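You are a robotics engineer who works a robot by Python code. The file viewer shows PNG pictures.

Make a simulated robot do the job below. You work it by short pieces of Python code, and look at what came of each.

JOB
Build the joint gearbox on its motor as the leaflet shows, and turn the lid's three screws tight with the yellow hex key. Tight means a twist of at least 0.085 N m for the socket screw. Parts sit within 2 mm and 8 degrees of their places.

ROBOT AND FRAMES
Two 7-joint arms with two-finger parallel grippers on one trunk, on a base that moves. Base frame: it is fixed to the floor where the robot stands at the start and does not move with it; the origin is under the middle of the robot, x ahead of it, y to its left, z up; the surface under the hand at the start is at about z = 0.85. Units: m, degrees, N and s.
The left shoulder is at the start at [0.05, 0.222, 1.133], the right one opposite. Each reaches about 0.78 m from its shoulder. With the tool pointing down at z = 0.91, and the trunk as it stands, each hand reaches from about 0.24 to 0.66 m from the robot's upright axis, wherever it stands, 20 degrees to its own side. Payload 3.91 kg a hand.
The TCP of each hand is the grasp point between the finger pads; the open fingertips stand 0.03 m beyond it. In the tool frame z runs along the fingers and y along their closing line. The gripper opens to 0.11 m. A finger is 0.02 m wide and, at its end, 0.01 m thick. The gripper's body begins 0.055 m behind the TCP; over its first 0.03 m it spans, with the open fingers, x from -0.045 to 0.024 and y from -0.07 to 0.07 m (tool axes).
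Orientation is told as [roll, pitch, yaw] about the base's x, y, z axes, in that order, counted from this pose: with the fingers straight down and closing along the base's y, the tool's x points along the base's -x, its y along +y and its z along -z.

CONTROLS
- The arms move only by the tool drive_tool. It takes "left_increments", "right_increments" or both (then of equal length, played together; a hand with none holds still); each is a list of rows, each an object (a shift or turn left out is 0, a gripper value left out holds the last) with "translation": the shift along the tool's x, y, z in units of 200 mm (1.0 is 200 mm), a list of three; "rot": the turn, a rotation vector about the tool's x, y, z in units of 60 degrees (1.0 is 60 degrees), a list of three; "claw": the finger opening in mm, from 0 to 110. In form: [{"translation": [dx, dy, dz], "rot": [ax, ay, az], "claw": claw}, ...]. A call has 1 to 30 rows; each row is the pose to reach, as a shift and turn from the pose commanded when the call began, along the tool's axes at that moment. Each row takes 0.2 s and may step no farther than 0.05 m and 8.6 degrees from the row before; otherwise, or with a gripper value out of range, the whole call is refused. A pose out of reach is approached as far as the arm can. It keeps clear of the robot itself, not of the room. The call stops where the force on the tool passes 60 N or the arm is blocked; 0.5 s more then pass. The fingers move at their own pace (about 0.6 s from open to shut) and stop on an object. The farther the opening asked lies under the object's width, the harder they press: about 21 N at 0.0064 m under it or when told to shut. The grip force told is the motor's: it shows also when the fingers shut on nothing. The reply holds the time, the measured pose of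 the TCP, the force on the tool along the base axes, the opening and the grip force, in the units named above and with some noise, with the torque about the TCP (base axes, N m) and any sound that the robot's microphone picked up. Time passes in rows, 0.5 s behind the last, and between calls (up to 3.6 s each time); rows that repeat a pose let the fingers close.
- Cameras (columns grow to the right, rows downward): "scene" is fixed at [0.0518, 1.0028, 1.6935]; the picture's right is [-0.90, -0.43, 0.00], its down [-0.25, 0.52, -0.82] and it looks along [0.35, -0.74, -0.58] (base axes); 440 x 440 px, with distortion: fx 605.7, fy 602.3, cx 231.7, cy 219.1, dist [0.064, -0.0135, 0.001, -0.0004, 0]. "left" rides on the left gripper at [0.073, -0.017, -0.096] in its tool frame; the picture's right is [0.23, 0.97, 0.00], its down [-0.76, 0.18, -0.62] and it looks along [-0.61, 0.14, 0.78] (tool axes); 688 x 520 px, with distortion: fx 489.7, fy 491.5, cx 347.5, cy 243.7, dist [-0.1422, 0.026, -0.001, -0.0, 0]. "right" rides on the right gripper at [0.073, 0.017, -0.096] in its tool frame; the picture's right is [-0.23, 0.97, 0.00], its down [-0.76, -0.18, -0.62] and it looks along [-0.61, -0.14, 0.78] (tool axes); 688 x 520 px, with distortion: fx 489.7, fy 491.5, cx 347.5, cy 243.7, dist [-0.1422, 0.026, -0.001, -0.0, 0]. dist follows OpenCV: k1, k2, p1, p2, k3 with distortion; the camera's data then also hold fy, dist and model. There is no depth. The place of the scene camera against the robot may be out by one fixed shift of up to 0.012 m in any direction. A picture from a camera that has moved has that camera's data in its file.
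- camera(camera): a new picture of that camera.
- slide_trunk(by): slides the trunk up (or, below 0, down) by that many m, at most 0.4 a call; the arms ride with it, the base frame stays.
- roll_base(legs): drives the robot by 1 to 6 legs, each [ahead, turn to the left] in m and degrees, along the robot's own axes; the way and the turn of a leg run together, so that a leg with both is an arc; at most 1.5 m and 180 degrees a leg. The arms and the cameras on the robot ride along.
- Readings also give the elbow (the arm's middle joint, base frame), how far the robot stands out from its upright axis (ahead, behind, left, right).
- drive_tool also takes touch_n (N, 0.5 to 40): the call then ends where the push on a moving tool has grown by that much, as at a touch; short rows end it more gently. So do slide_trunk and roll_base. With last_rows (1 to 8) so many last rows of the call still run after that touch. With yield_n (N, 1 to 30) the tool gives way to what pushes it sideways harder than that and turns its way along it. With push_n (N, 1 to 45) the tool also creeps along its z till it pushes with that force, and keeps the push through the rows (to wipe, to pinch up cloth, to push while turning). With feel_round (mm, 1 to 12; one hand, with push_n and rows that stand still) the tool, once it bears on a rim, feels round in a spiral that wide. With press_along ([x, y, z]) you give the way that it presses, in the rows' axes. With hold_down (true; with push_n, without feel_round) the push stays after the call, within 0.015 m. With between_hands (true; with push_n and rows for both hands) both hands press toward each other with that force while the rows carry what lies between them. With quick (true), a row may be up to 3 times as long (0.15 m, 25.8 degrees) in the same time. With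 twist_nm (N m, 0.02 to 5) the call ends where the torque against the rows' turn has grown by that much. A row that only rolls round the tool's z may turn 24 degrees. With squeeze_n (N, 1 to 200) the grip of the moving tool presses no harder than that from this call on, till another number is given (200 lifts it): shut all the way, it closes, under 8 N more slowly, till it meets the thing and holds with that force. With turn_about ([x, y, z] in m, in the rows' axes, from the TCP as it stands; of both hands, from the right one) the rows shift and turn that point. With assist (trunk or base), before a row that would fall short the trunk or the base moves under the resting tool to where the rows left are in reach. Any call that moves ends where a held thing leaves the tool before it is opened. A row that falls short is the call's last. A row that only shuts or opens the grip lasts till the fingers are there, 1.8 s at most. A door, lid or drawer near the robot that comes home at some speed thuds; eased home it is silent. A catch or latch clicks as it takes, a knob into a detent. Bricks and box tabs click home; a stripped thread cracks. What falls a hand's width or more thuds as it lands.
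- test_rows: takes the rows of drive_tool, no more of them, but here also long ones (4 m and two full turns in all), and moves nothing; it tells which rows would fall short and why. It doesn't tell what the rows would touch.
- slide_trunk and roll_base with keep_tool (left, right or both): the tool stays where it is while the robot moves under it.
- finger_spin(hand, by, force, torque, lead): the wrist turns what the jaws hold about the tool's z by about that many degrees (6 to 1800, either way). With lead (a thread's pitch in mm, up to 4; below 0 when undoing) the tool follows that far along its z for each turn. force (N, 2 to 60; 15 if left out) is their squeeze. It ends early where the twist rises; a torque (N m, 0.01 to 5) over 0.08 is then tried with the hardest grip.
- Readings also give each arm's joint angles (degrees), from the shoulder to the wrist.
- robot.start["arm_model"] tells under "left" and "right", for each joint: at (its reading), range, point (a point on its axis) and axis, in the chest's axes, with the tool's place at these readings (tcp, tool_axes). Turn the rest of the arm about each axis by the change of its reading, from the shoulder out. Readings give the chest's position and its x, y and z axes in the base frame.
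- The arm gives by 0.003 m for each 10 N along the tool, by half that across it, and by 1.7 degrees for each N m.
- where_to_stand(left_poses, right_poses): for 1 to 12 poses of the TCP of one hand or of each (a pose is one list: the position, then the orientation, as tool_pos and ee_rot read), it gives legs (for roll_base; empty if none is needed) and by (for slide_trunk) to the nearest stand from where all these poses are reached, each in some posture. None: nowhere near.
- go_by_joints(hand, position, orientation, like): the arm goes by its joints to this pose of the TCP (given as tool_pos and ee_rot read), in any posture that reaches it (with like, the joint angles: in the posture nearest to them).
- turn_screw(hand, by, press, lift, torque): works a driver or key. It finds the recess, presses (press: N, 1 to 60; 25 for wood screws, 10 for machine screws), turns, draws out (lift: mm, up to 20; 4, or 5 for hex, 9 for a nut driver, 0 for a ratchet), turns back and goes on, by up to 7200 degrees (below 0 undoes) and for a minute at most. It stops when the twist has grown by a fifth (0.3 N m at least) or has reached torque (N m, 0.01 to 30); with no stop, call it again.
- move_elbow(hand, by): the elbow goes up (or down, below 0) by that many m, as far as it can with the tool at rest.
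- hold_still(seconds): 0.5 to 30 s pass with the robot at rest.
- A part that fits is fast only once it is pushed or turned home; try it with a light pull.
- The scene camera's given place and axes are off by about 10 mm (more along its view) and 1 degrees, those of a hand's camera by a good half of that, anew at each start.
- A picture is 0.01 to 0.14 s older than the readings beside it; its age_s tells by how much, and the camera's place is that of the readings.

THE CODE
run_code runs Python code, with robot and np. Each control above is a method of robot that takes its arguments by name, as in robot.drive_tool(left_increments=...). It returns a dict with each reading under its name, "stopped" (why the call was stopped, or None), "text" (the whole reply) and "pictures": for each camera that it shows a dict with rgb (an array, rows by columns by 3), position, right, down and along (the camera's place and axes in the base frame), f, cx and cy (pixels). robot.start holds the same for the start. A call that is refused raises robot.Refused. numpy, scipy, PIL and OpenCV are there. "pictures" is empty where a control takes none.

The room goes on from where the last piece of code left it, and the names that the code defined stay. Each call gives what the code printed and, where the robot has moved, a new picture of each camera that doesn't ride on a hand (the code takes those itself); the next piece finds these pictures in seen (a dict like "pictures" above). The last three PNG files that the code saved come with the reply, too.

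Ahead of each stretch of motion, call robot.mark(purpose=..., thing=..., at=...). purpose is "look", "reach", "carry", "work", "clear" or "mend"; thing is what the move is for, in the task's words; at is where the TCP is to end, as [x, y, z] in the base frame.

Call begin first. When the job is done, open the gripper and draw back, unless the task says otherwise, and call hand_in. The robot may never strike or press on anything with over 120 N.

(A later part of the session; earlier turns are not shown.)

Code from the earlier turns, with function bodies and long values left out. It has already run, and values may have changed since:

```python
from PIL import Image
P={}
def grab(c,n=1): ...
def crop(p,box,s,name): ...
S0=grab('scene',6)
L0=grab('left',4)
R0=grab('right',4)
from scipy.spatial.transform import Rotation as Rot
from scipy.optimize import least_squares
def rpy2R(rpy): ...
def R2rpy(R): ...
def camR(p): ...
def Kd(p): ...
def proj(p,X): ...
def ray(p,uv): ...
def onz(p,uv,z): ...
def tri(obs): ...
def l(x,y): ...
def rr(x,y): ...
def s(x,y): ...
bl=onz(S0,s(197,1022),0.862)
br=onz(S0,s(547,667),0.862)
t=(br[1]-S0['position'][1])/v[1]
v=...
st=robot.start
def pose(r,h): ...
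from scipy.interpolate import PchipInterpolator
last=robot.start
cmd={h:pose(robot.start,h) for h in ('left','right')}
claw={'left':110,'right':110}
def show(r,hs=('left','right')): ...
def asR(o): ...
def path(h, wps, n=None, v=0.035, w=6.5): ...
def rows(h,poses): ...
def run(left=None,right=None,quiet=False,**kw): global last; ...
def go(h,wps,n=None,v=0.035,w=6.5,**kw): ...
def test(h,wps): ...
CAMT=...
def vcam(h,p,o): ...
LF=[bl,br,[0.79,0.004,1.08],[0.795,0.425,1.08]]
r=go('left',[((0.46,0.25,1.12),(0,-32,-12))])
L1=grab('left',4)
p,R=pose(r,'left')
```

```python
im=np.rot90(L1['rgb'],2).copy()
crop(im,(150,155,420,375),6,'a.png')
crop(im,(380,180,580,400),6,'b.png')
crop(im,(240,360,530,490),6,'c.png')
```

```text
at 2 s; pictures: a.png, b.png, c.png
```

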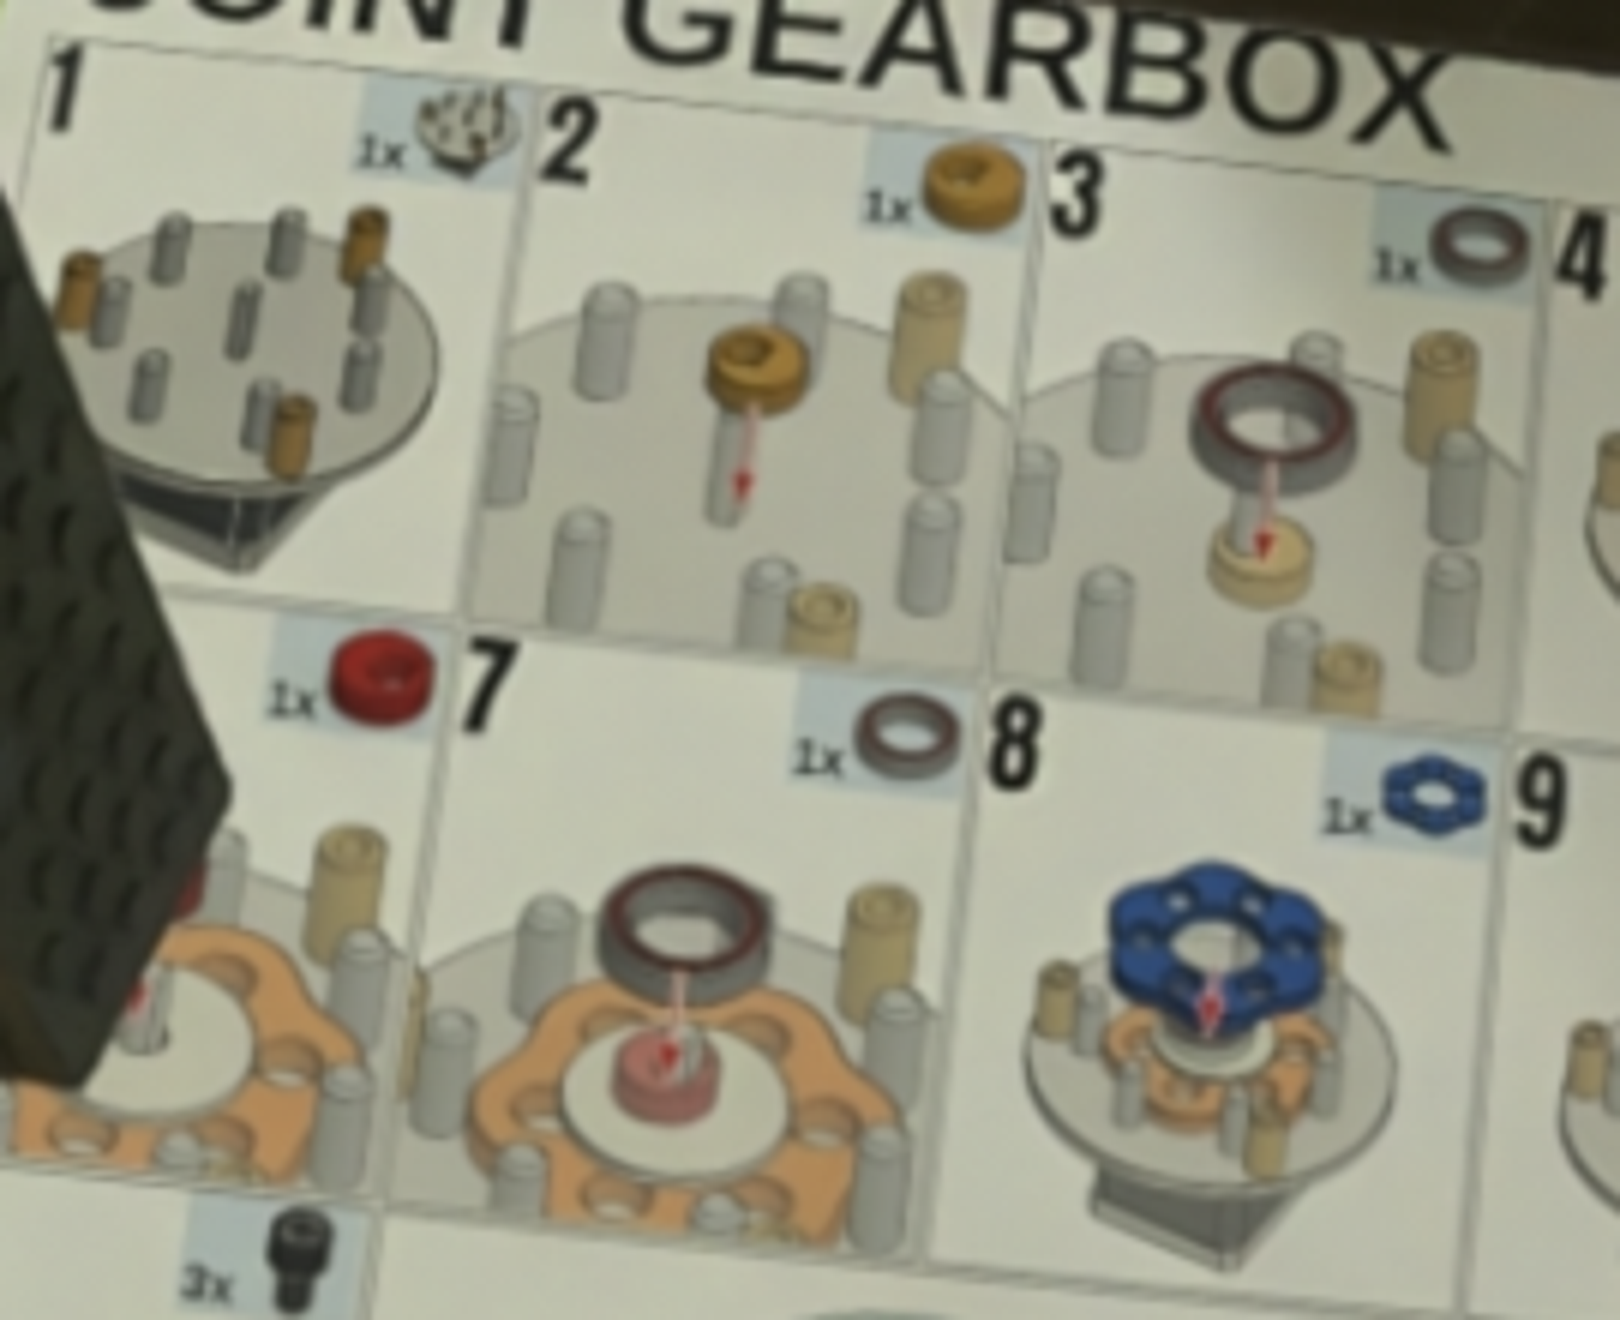

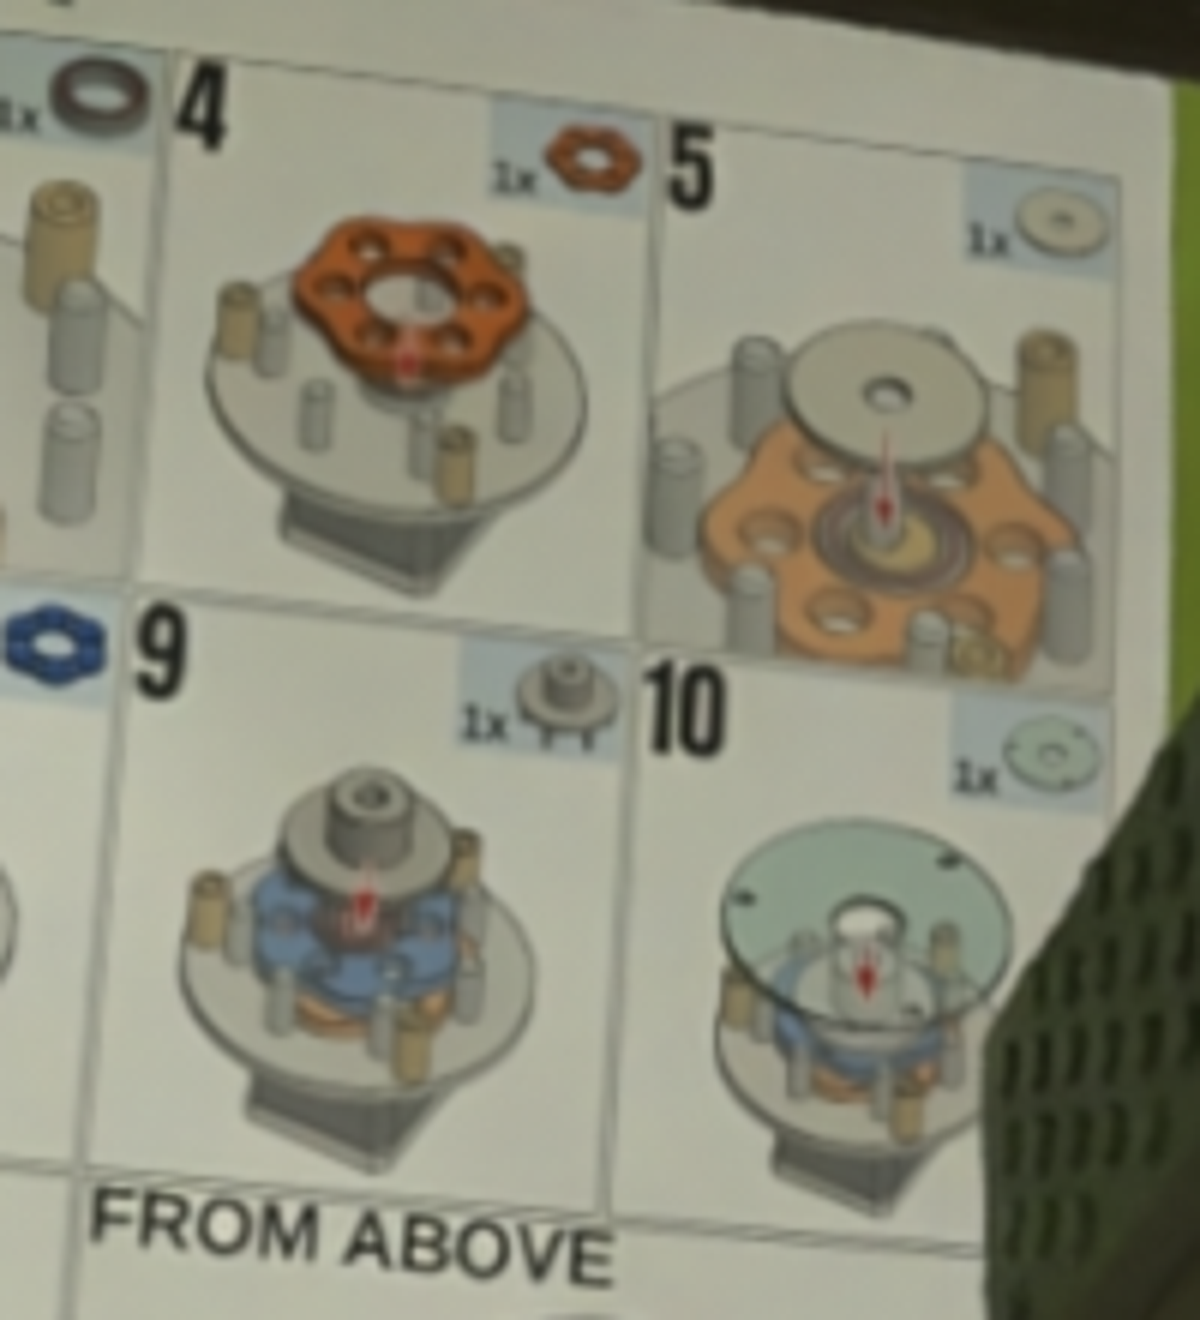

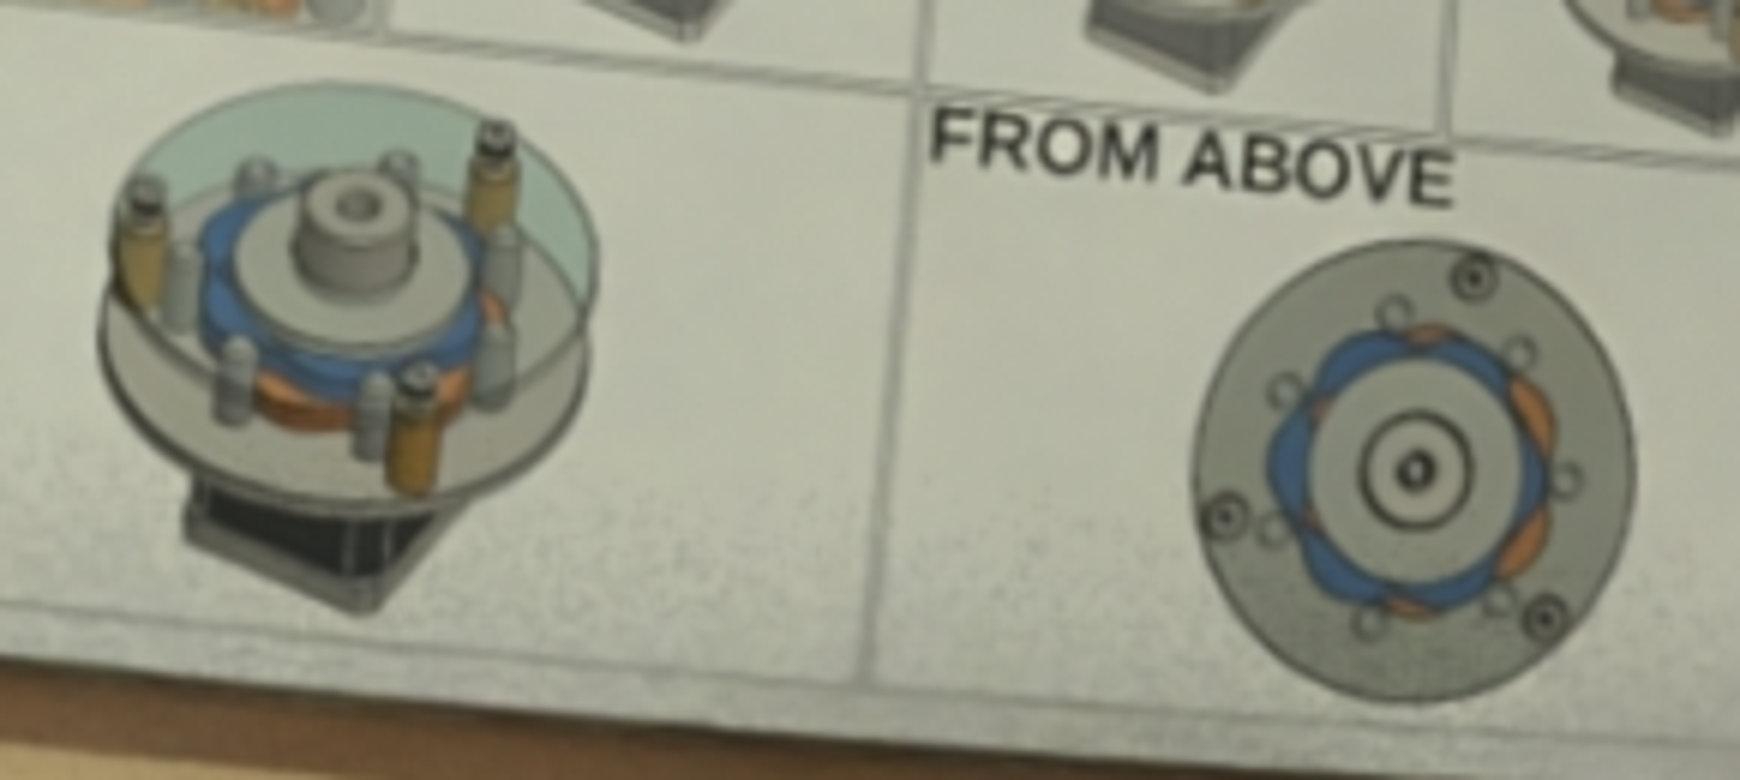

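```python
VIEWS={}
def snap(h,name,n=4):
    p=grab(h,n); p['h']=h; p['rd']=pose(last,h); p['cmd']=cmd[h]; p['w']=last[h+'_width']; p['q']=last[h+'_joint angles']; VIEWS[name]=p
    a,R=p['rd']; print(name,'cam in tool(read)',R.T@(p['position']-a),'(cmd)',cmd[h][1].T@(p['position']-cmd[h][0]))
    return p
L1.update(h='left',rd=pose(last,'left'),cmd=cmd['left'],w=0.11,q=last['left_joint angles']); VIEWS['L1']=L1
L0.update(h='left',rd=pose(robot.start,'left'),cmd=pose(robot.start,'left'),w=0.11,q=robot.start['left_joint angles']); VIEWS['L0']=L0
R0.update(h='right',rd=pose(robot.start,'right'),cmd=pose(robot.start,'right'),w=0.11,q=robot.start['right_joint angles']); VIEWS['R0']=R0
pts=[[0.512,0.257,0.88],[0.51,0.10,0.95],[0.457,0.21,0.87],[0.475,0.33,0.88],[0.58,0.248,0.88]]
for p,o in [((0.485,0.21,1.05),(0,0,-30)),((0.49,0.22,1.06),(0,0,-40)),((0.49,0.19,1.05),(0,0,-25))]:
    print(proj(vcam('left',p,o),pts).round().tolist())
for n in ('L0','R0'):
    c=VIEWS[n]; a,R=c['rd']
    print(n,proj(vcam(c['h'],a,R),[a+R@np.array([x,y,0.03]) for y in(-.055,.055) for x in (-.01,.01)]).round(1).tolist())
crop(L1,(80,80,180,180),8,'a.png'); crop(L1,(480,160,580,260),8,'b.png')
```

```text
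[[443.0, 64.0], [147.0, 202.0], [331.0, -15.0], [569.0, -40.0], [449.0, 171.0]]
[[424.0, 42.0], [161.0, 217.0], [303.0, -15.0], [530.0, -85.0], [451.0, 146.0]]
[[475.0, 57.0], [167.0, 170.0], [372.0, -35.0], [609.0, -35.0], [467.0, 166.0]]
L0 [[160.6, 169.1], [161.3, 107.6], [502.2, 235.2], [528.6, 184.8]]
R0 [[193.6, 235.8], [167.3, 185.3], [535.3, 170.1], [534.6, 108.6]]
at 2 s; pictures: a.png, b.png
```

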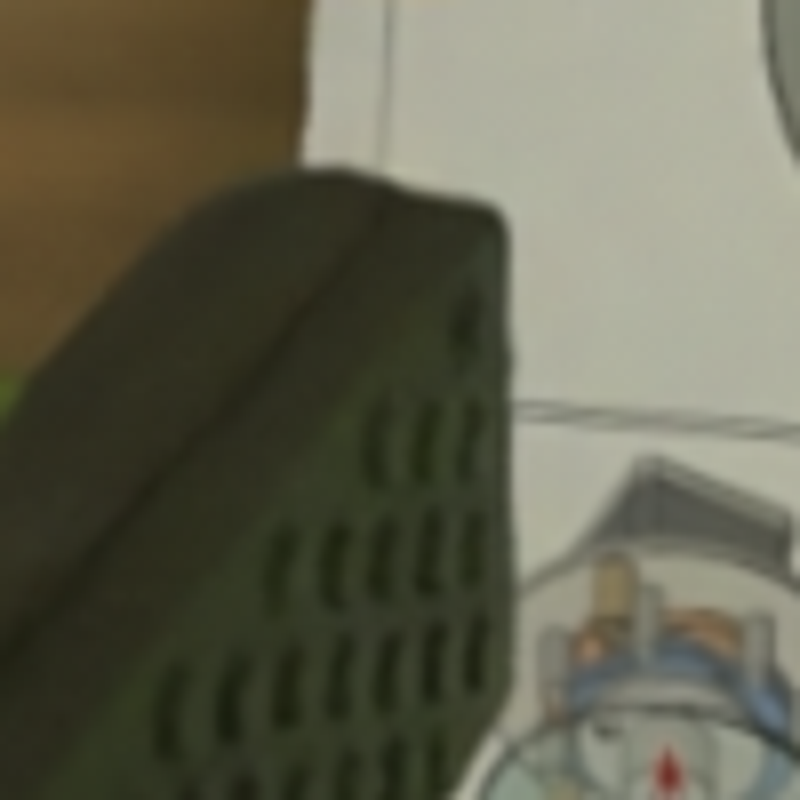

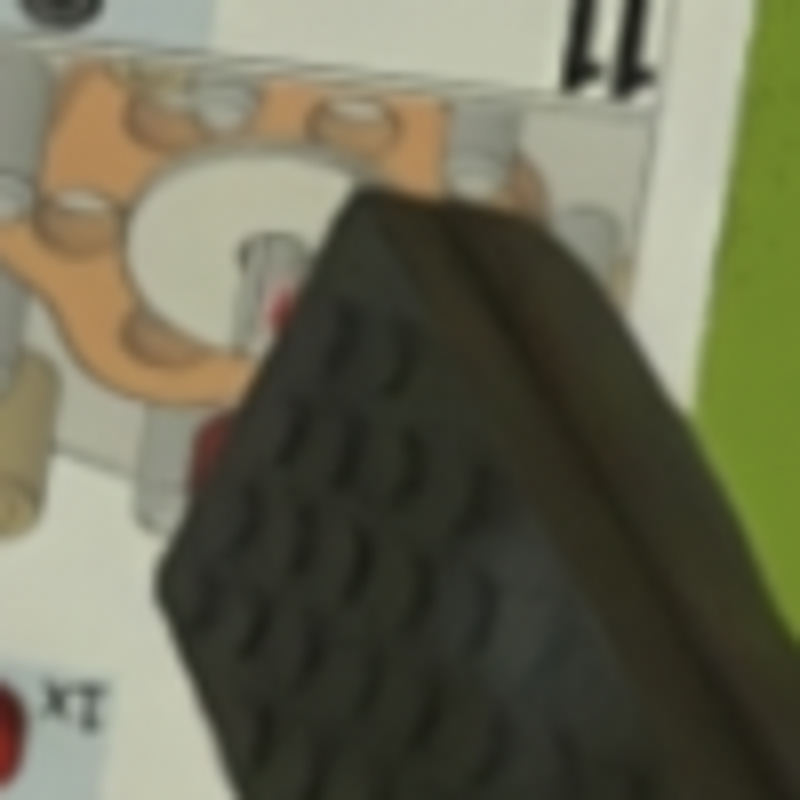

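```python
robot.mark(purpose='reach',thing='brass cam',at=[0.485,0.24,1.02])
r=go('left',[((0.485,0.24,1.02),(0,0,-12))])
L2=snap('left','L2')
crop(L2,(0,0,688,380),2.5,'a.png')
```

```text
t 3.9 stopped: None
  left [0.4856, 0.2408, 1.021] [-0.2, 0.0, -12.1] F [-0.6, -0.1, -0.8] T [-0.03, 0.01, -0.01] w 0.1099 g 0.0 q [-50.1, 142.8, 44.7, 90.0, 122.3, -74.1, 23.5]
L2 cam in tool(read) [ 0.0725 -0.0168 -0.0952] (cmd) [ 0.0721 -0.0154 -0.0963]
at 4 s; pictures: scene, a.png
```

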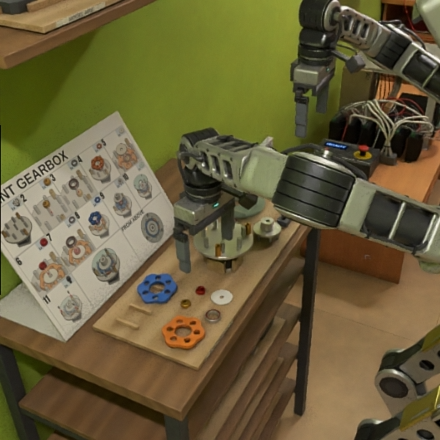

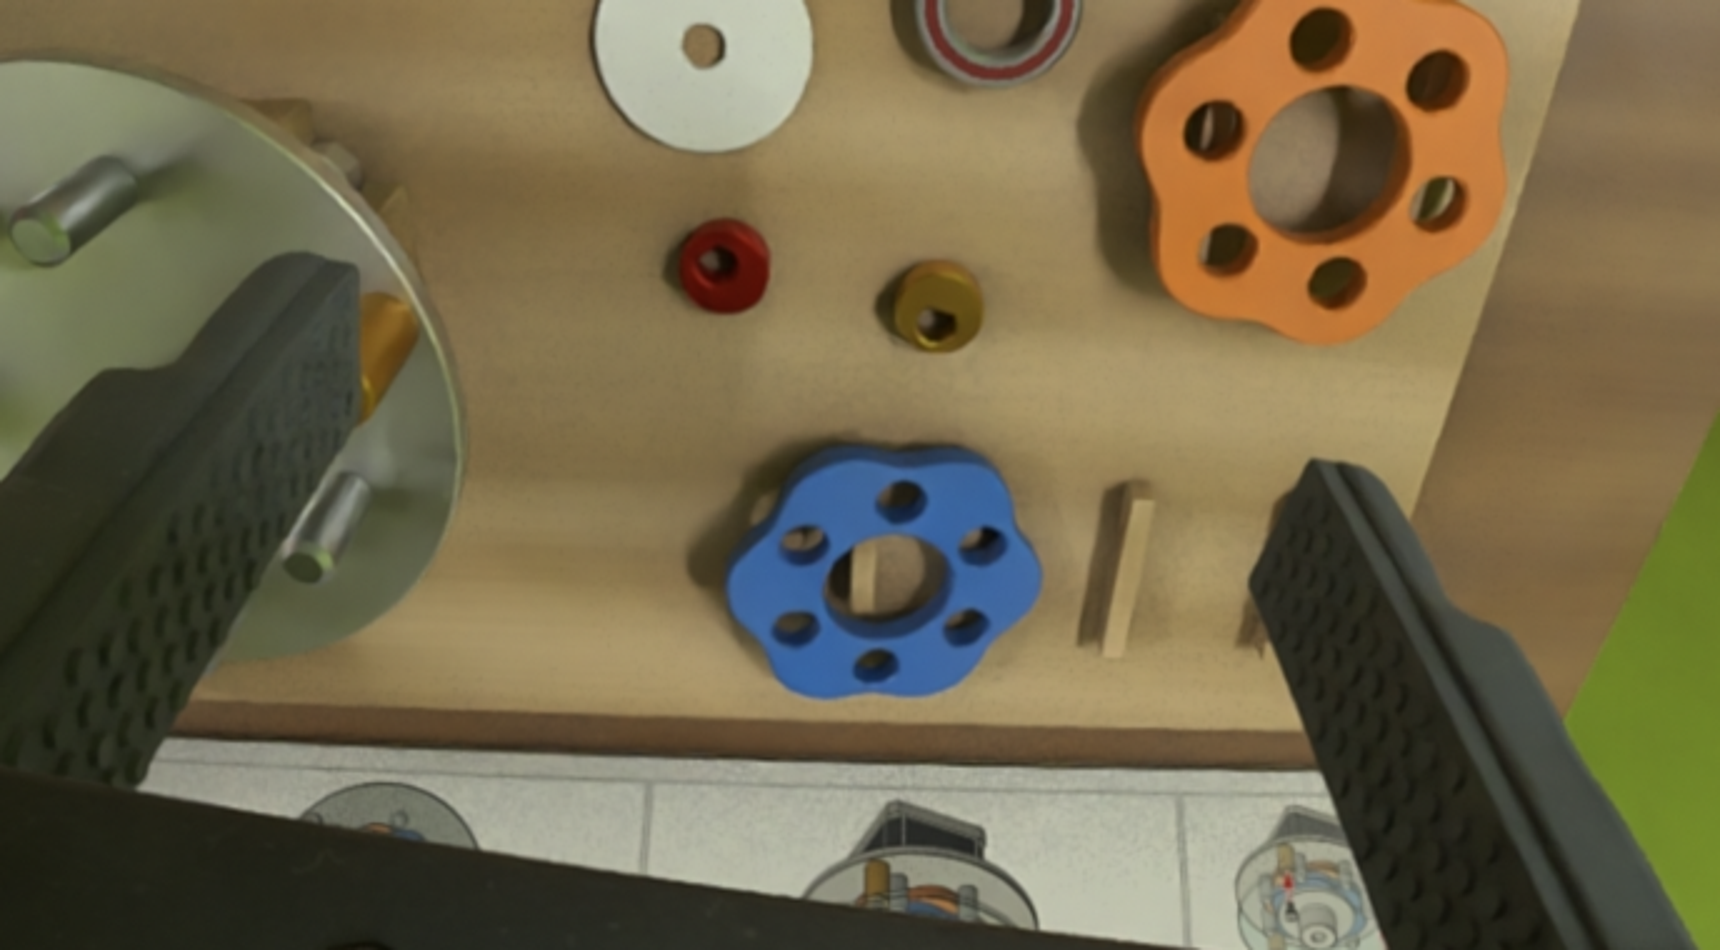

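```python
crop(L2,(262,76,402,150),11,'a.png')
R1=snap('right','R1')
crop(R1,(480,20,688,200),6,'b.png')
S1=grab('scene',6); crop(S1,(110,170,320,370),6,'c.png')
```

```text
R1 cam in tool(read) [ 0.0708  0.0173 -0.0954] (cmd) [ 0.0713  0.0175 -0.0956]
at 4 s; pictures: a.png, b.png, c.png
```

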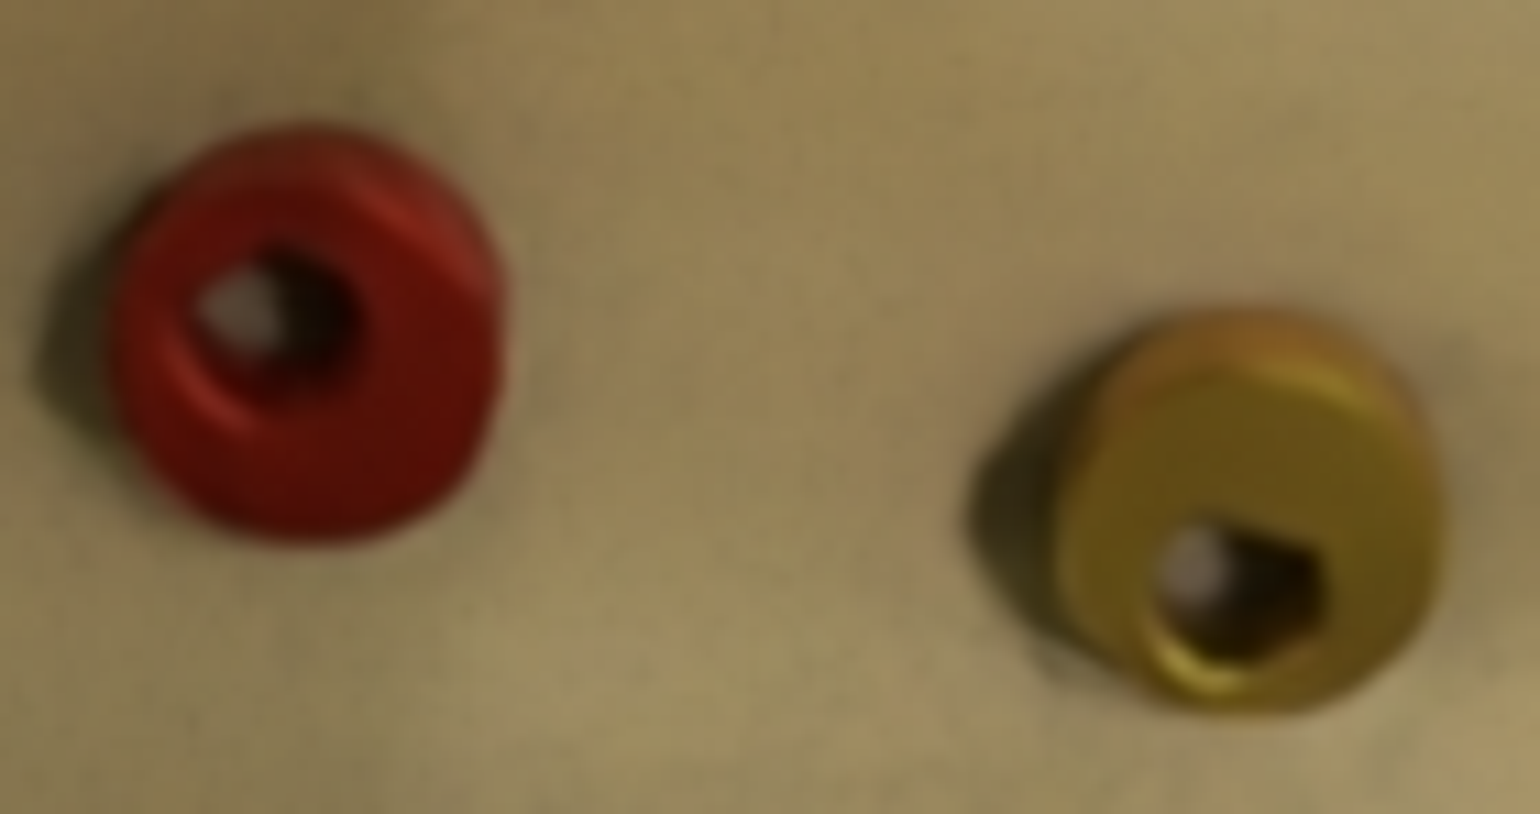

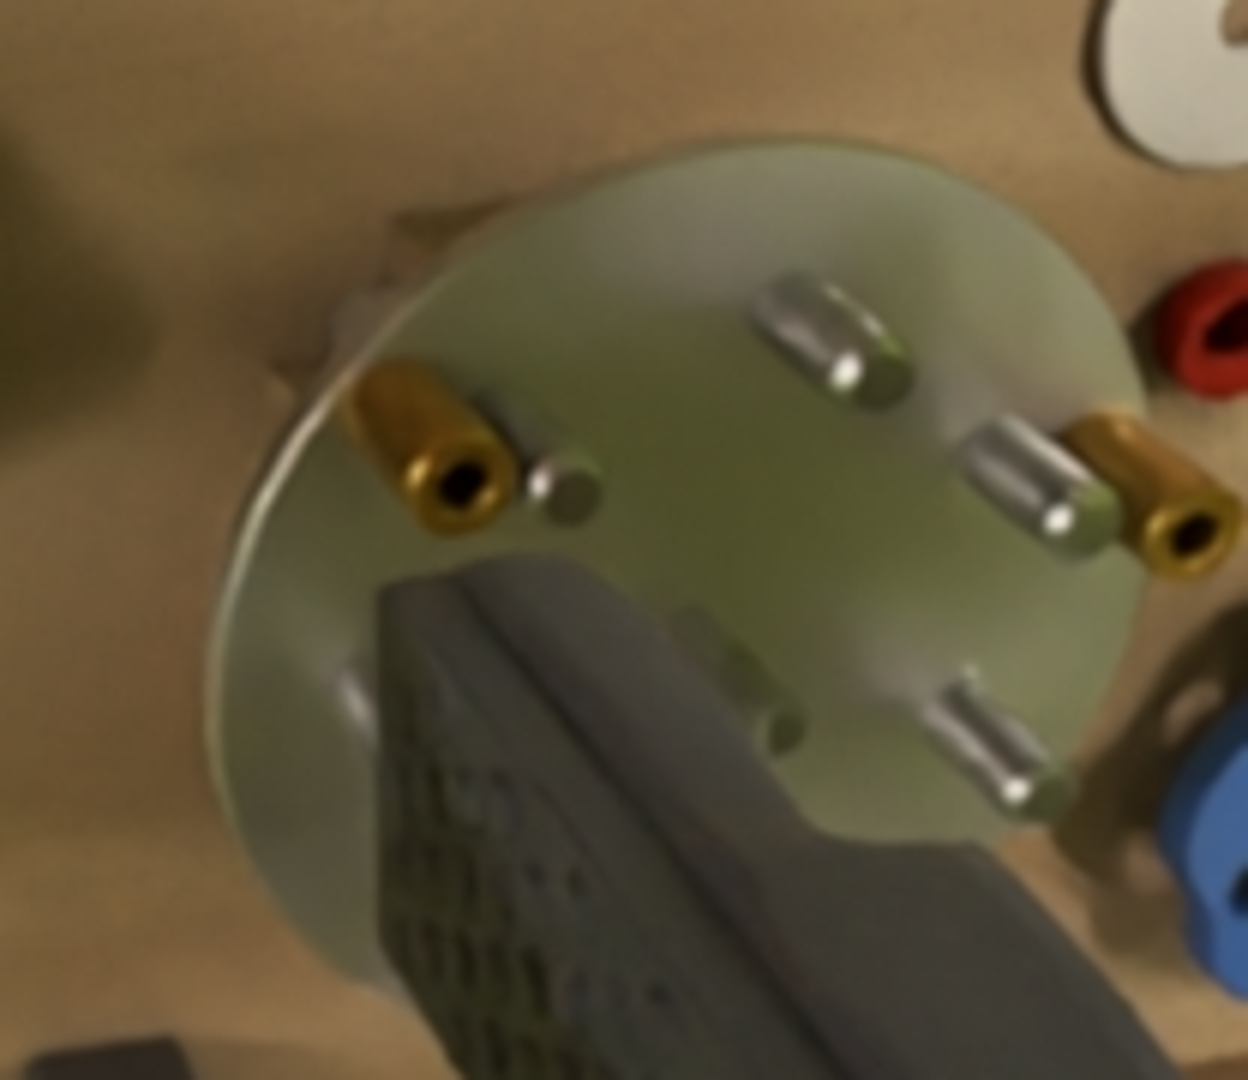

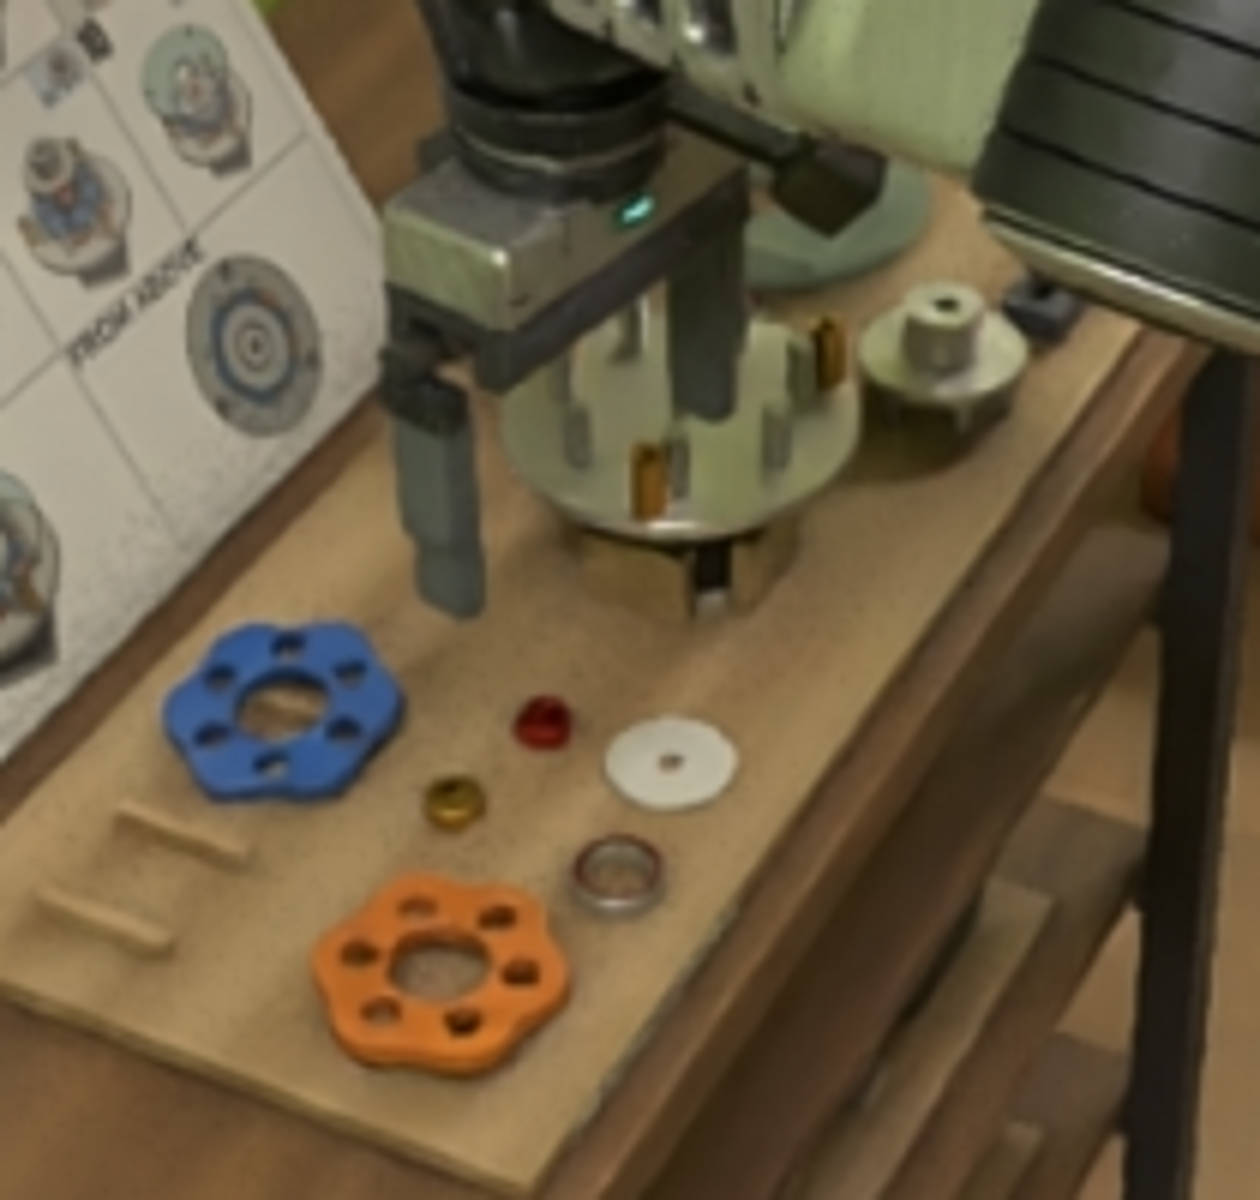

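```python
S0['h']='scene'; VIEWS['S0']=S0
OBS=[]   # (view, point name, uv)
def add(v,f,**k):
    for n,uv in k.items(): OBS.append((v,n,np.array(f(*uv),float)))
def Z(x0,y0,sc): return lambda x,y:(x0+x/sc-.5,y0+y/sc-.5)
add('L0',Z(60,110,3.5),white=(534,185),o0=(1010,277),o1=(1103,317),o2=(1106,402),o3=(1019,445),o4=(931,409),o5=(923,325),oc=(1016,364),
    b0=(656,546),b1=(722,588),b2=(705,651),b3=(622,671),b4=(551,631),b5=(568,567),bc=(638,610),stA=(212,465),cornerN=(1279,175),cornerF=(1040,781),pinF=(160,562),brassH=(702,416),redH=(525,343))
add('L2',Z(0,0,2.5),white=(704,46),o0=(1321,39),o1=(1437,80),o2=(1440,204),o3=(1337,283),o4=(1228,250),o5=(1214,130),oc=(1329,165),
    b0=(902,501),b1=(982,542),b2=(966,627),b3=(876,665),b4=(795,628),b5=(803,544),bc=(888,586),pinF=(306,566),pinN=(38,240),brassH=(937,327),redH=(718,264))
add('S0',Z(110,170,6),white=(671,762),o0=(520,971),o1=(462,1021),o2=(380,1011),o3=(358,953),o4=(417,907),o5=(497,917),oc=(440,962),
    b0=(343,730),b1=(271,763),b2=(212,735),b3=(221,677),b4=(287,645),b5=(350,671),bc=(282,702),stA=(650,449),stB=(828,323),hubH=(945,303))
add('S0',s,cornerN=(592,1100),cornerF=(280,980),lidc=(717,605))
add('R0',Z(480,20,6),stA=(1193,535),stB=(462,485),pinN=(883,381),pinF=(1044,793),shaft=(785,735))
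add('R0',rr,hubH=(620,264),lidc=(408,604))
add('L1',lambda x,y:(687-(x/2.5-.5),519-(y/2.5-.5)),stA=(1394,1245),b3=(765,1273),cornerF=(357,1181),pinF=(1327,1280),lfBL=(254,1128),lfBR=(1417,1213))
add('L0',Z(60,110,3.5),lfBL=(1155,834)); add('R0',rr,lfBR=(755,739))
# fingertip corners: (hand, opening, sx, sy, uv)
FOB=[('left',.11,-1,-1,Z(80,80,8)(514,697)),('left',.11,1,-1,Z(80,80,8)(505,203)),('left',.11,-1,1,Z(480,160,8)(153,585)),('left',.11,1,1,Z(480,160,8)(358,183)),
     ('right',.11,1,1,Z(480,20,6)(379,590)),('right',.11,-1,1,Z(480,20,6)(378,945))]
crop(R0,(130,180,220,270),10,'a.png')
MOUNT={h:np.zeros(6) for h in ('left','right','scene')}
def basepose(v):
    # best guess of the tool pose from reading, command and camera data
    h=v['h']; Rc=camR(v)@CAMT0[h][1].T; pc=v['position']-Rc@CAMT0[h][0]
    p=(v['rd'][0]+v['cmd'][0]+pc)/3; R=Rot.from_matrix([v['rd'][1],v['cmd'][1],Rc]).mean().as_matrix()
    return p,R
def nomR(sg):
    al=np.array([-0.6073,sg*0.1424,0.7816]); ri=np.array([sg*0.2283,0.9736,0]); al/=np.linalg.norm(al); ri-=al*(al@ri); ri/=np.linalg.norm(ri)
    return np.array([ri,np.cross(al,ri),al]).T
CAMT0={'left':(np.array([0.073,-0.017,-0.096]),nomR(1)),'right':(np.array([0.073,0.017,-0.096]),nomR(-1))}
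def mkcam(h,p,R,m=None,rgb=None):
    m=MOUNT[h] if m is None else m
    c={k:P[h][k] for k in ('f','fy','cx','cy','dist')}
    M=R@Rot.from_rotvec(m[3:]).as_matrix()@CAMT0[h][1]; c['position']=p+R@(CAMT0[h][0]+m[:3]); c['right'],c['down'],c['along']=M.T; c['rgb']=rgb; c['tool']=(p,R); c['h']=h
    return c
DV={}
def cam(n,m=None,dv=None):
    v=VIEWS[n]; h=v['h']; m=MOUNT[h] if m is None else m
    if h=='scene':
        c=dict(v); c['position']=v['position']+m[:3]; c['right'],c['down'],c['along']=(Rot.from_rotvec(m[3:]).as_matrix()@camR(v)).T; return c
    if 'bp' not in v: v['bp']=basepose(v)
    p,R=v['bp']; dv=DV.get(n,np.zeros(6)) if dv is None else dv
    return mkcam(h,p+dv[:3],Rot.from_rotvec(dv[3:]).as_matrix()@R,m,v['rgb'])
PT={}; FP=np.array([0.0097,0.030,0.0])
def BA(verbose=True):
    global FP
    vs=sorted({o[0] for o in OBS}); hv=[v for v in vs if VIEWS[v]['h']!='scene']
    ns=[n for n in sorted({o[1] for o in OBS}) if len({o[0] for o in OBS if o[1]==n})>1]
    X0=np.array([tri([(cam(o[0]),o[2]) for o in OBS if o[1]==n])[0] for n in ns])
    hs=['left','right','scene']
    by={v:([ns.index(o[1]) for o in OBS if o[0]==v and o[1] in ns],np.array([o[2] for o in OBS if o[0]==v and o[1] in ns])) for v in vs}
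    def un(x): return dict(zip(hs,x[:18].reshape(3,6))),dict(zip(hv,x[21:21+6*len(hv)].reshape(-1,6))),x[21+6*len(hv):].reshape(-1,3),x[18:21]
    def f(x,rep=False):
        m,dv,X,fp=un(x); res=[]
        for v in vs:
            i,uv=by[v]
            if not len(i): continue
            e=proj(cam(v,m[VIEWS[v]['h']],dv.get(v)),X[i])-uv; res.append(e.ravel()/0.5)
            if rep: print(v,'rms',np.sqrt((e**2).mean()).round(2),[(ns[j],a.round(1).tolist()) for j,a in zip(i,e) if np.abs(a).max()>0.9],'dv',(dv[v][:3]*1e3).round(1) if v in dv else '',np.degrees(dv[v][3:]).round(2) if v in dv else '')
        for h,w,sx,sy,uv in FOB:
            e=proj(mkcam(h,np.zeros(3),np.eye(3),m[h]),[sx*fp[0],sy*(w/2+fp[2]),fp[1]])[0]-uv; res.append(e/0.7)
            if rep: print('  fing',h,w,sx,sy,e.round(1))
        for h in hs: res.append(m[h]/(np.r_[[.008]*3,[.015]*3] if h=='scene' else np.r_[[.004]*3,[.008]*3]))
        for v in hv: res.append(dv[v]/np.r_[[.0005]*3,[.0018]*3])
        res.append((fp-[0.01,0.03,0])/[.0005,.0005,.0003])
        return np.concatenate(res)
    x0=np.r_[np.concatenate([MOUNT[h] for h in hs]),FP,np.zeros(6*len(hv)),X0.ravel()]
    sol=least_squares(f,x0,loss='soft_l1',x_scale=1e-3)
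    m,dv,X,FP=un(sol.x); MOUNT.update(m); DV.update(dv); PT.update(dict(zip(ns,X)))
    if verbose:
        f(sol.x,True)
        sd=np.sqrt(np.diag(np.linalg.inv(sol.jac.T@sol.jac)))
        for k,h in enumerate(hs): print(h,(m[h][:3]*1e3).round(1),np.degrees(m[h][3:]).round(2),'sd',(sd[6*k:6*k+3]*1e3).round(1),np.degrees(sd[6*k+3:6*k+6]).round(2))
        print('FP',FP)
BA()
for n in PT: print(n,PT[n])
```

```text
L0 rms 2.55 [('stA', [-16.7, 1.6]), ('cornerF', [0.4, -1.2]), ('pinF', [0.0, 1.0])] dv [ 0.2 -0.   0.1] [-0.04  0.28  0.13]
L1 rms 17.06 [('stA', [0.4, -57.2]), ('b3', [-13.0, 7.2])] dv [  0.4   4.3 -35.8] [ 0.91 -3.53 -0.33]
L2 rms 0.17 [] dv [-1.3 -1.6  0.4] [-0.04 -0.01  0.06]
R0 rms 0.14 [] dv [-0.1 -0.   0. ] [ 0.   -0.02  0.01]
S0 rms 1.01 [('stA', [4.0, -5.1])] dv  
  fing left 0.11 -1 -1 [ 0.2 -0. ]
  fing left 0.11 1 -1 [-0.   0.1]
  fing left 0.11 -1 1 [-0.2  0.5]
  fing left 0.11 1 1 [ 0.1 -0.3]
  fing right 0.11 1 1 [0.1 0.2]
  fing right 0.11 -1 1 [-0.1 -0.3]
left [-1.3  5.   3.5] [ 0.14 -0.32  0.53] sd [0.9 1.  1.2] [0.32 0.35 0.2 ]
right [ 4.  -2.2  0.9] [ 0.08 -0.39 -0.09] sd [1.5 1.1 2.3] [0.35 0.38 0.32]
scene [5.2 8.1 1.2] [ 0.22 -0.26  0.02] sd [6.4 8.4 7.3] [0.37 0.39 0.27]
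FP [0.0098 0.03   0.0003]
b0 [0.5723 0.2503 0.8727]
b1 [0.5872 0.2703 0.8684]
b2 [0.613  0.268  0.8695]
b3 [0.624  0.2451 0.8719]
b4 [0.6092 0.2241 0.8756]
b5 [0.5828 0.2269 0.8759]
bc [0.5974 0.2475 0.8731]
brassH [0.5319 0.2571 0.8637]
cornerF [0.6586 0.3807 0.8564]
cornerN [0.431  0.3854 0.8596]
hubH [ 0.469  -0.0179  0.9075]
lfBL [0.6966 0.4307 0.8414]
lfBR [0.6942 0.0134 0.8361]
lidc [ 0.5751 -0.0957  0.8809]
o0 [0.4642 0.326  0.8761]
o1 [0.4706 0.3509 0.8755]
o2 [0.4952 0.3581 0.8756]
o3 [0.5133 0.3399 0.8761]
o4 [0.5069 0.3152 0.8764]
o5 [0.4825 0.3083 0.876 ]
oc [0.4884 0.3328 0.876 ]
pinF [0.5363 0.1444 0.9481]
pinN [0.476  0.1172 0.9479]
redH [0.516  0.2098 0.8674]
stA [0.4964 0.1514 0.9603]
stB [0.4788 0.0664 0.95  ]
white [0.472  0.2088 0.8628]
at 4 s; pictures: a.png
```

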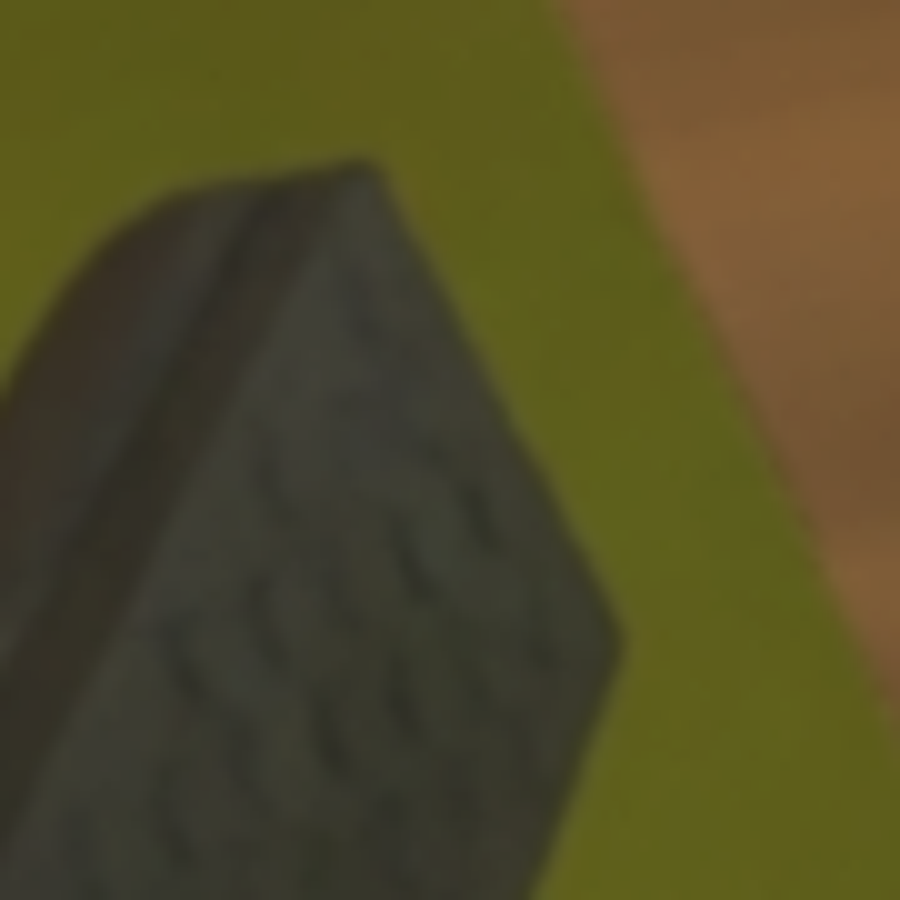

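```python
OBS=[o for o in OBS if not(o[0]=='L1' and o[1] in('stA','pinF','b3'))]
f1=lambda x,y:(687-(x/2.5-.5),519-(y/2.5-.5))
add('L1',f1,stC=(1394,1245),b3=(765,1273))
add('S0',s,stC=(609,662))
FOB+=[('right',.11,1,-1,Z(130,180,10)(375,155)),('right',.11,-1,-1,Z(130,180,10)(627,640))]
for h in MOUNT: MOUNT[h]=np.zeros(6)
DV.clear()
BA()
for n in PT: print(n,PT[n])
```

```text
L0 rms 0.29 [('pinF', [-0.1, 1.5])] dv [0.6 0.2 0.5] [ 0.01 -0.02  0.07]
L1 rms 0.19 [] dv [-0.2 -0.  -0.4] [ 0.04  0.13 -0.1 ]
L2 rms 0.14 [] dv [ 0.  -0.1 -0. ] [-0.02 -0.08  0.04]
R0 rms 0.23 [] dv [-0.2 -0.  -0. ] [-0.02 -0.02  0.07]
S0 rms 0.19 [] dv  
  fing left 0.11 -1 -1 [-0.1 -0.4]
  fing left 0.11 1 -1 [0.2 0. ]
  fing left 0.11 -1 1 [-0.1  0.2]
  fing left 0.11 1 1 [-0.  0.]
  fing right 0.11 1 1 [0.2 0.2]
  fing right 0.11 -1 1 [-0.3  0.2]
  fing right 0.11 1 -1 [-0.3 -0.2]
  fing right 0.11 -1 -1 [ 0.4 -0.2]
left [-2.1  3.5  2.4] [-0.3   0.13  0.24] sd [0.9 0.7 1.3] [0.21 0.23 0.13]
right [ 2.8 -1.6  3.8] [-0.06 -0.67 -0.25] sd [1.  0.9 1.4] [0.26 0.26 0.18]
scene [ 1.2  3.7 -4.4] [ 0.35 -0.55  0.27] sd [5.3 6.2 7.9] [0.33 0.34 0.21]
FP [0.0097 0.0297 0.0005]
b0 [0.5735 0.2531 0.8714]
b1 [0.5881 0.2734 0.8676]
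b2 [0.6139 0.2711 0.8687]
b3 [0.6246 0.2479 0.8716]
b4 [0.6104 0.227  0.8742]
b5 [0.5842 0.2297 0.8744]
bc [0.5985 0.2504 0.8719]
brassH [0.533  0.2599 0.8623]
cornerF [0.6588 0.3841 0.8583]
cornerN [0.4311 0.3884 0.8596]
hubH [ 0.4721 -0.0159  0.904 ]
lfBL [0.6843 0.4307 0.8519]
lfBR [0.6736 0.0124 0.8624]
lidc [ 0.579  -0.0935  0.8775]
o0 [0.4647 0.3288 0.8757]
o1 [0.4709 0.3538 0.8754]
o2 [0.4956 0.3611 0.8755]
o3 [0.5138 0.3429 0.8758]
o4 [0.5076 0.3181 0.8757]
o5 [0.4832 0.3111 0.8753]
oc [0.489  0.3357 0.8756]
pinF [0.5378 0.1463 0.9469]
pinN [0.4775 0.1186 0.9468]
redH [0.5173 0.2122 0.8656]
stA [0.5043 0.1607 0.947 ]
stB [0.4813 0.0686 0.947 ]
white [0.473  0.2111 0.861 ]
stC [0.5774 0.0894 0.9409]
at 4 s; pictures: none, as the robot has not moved
```

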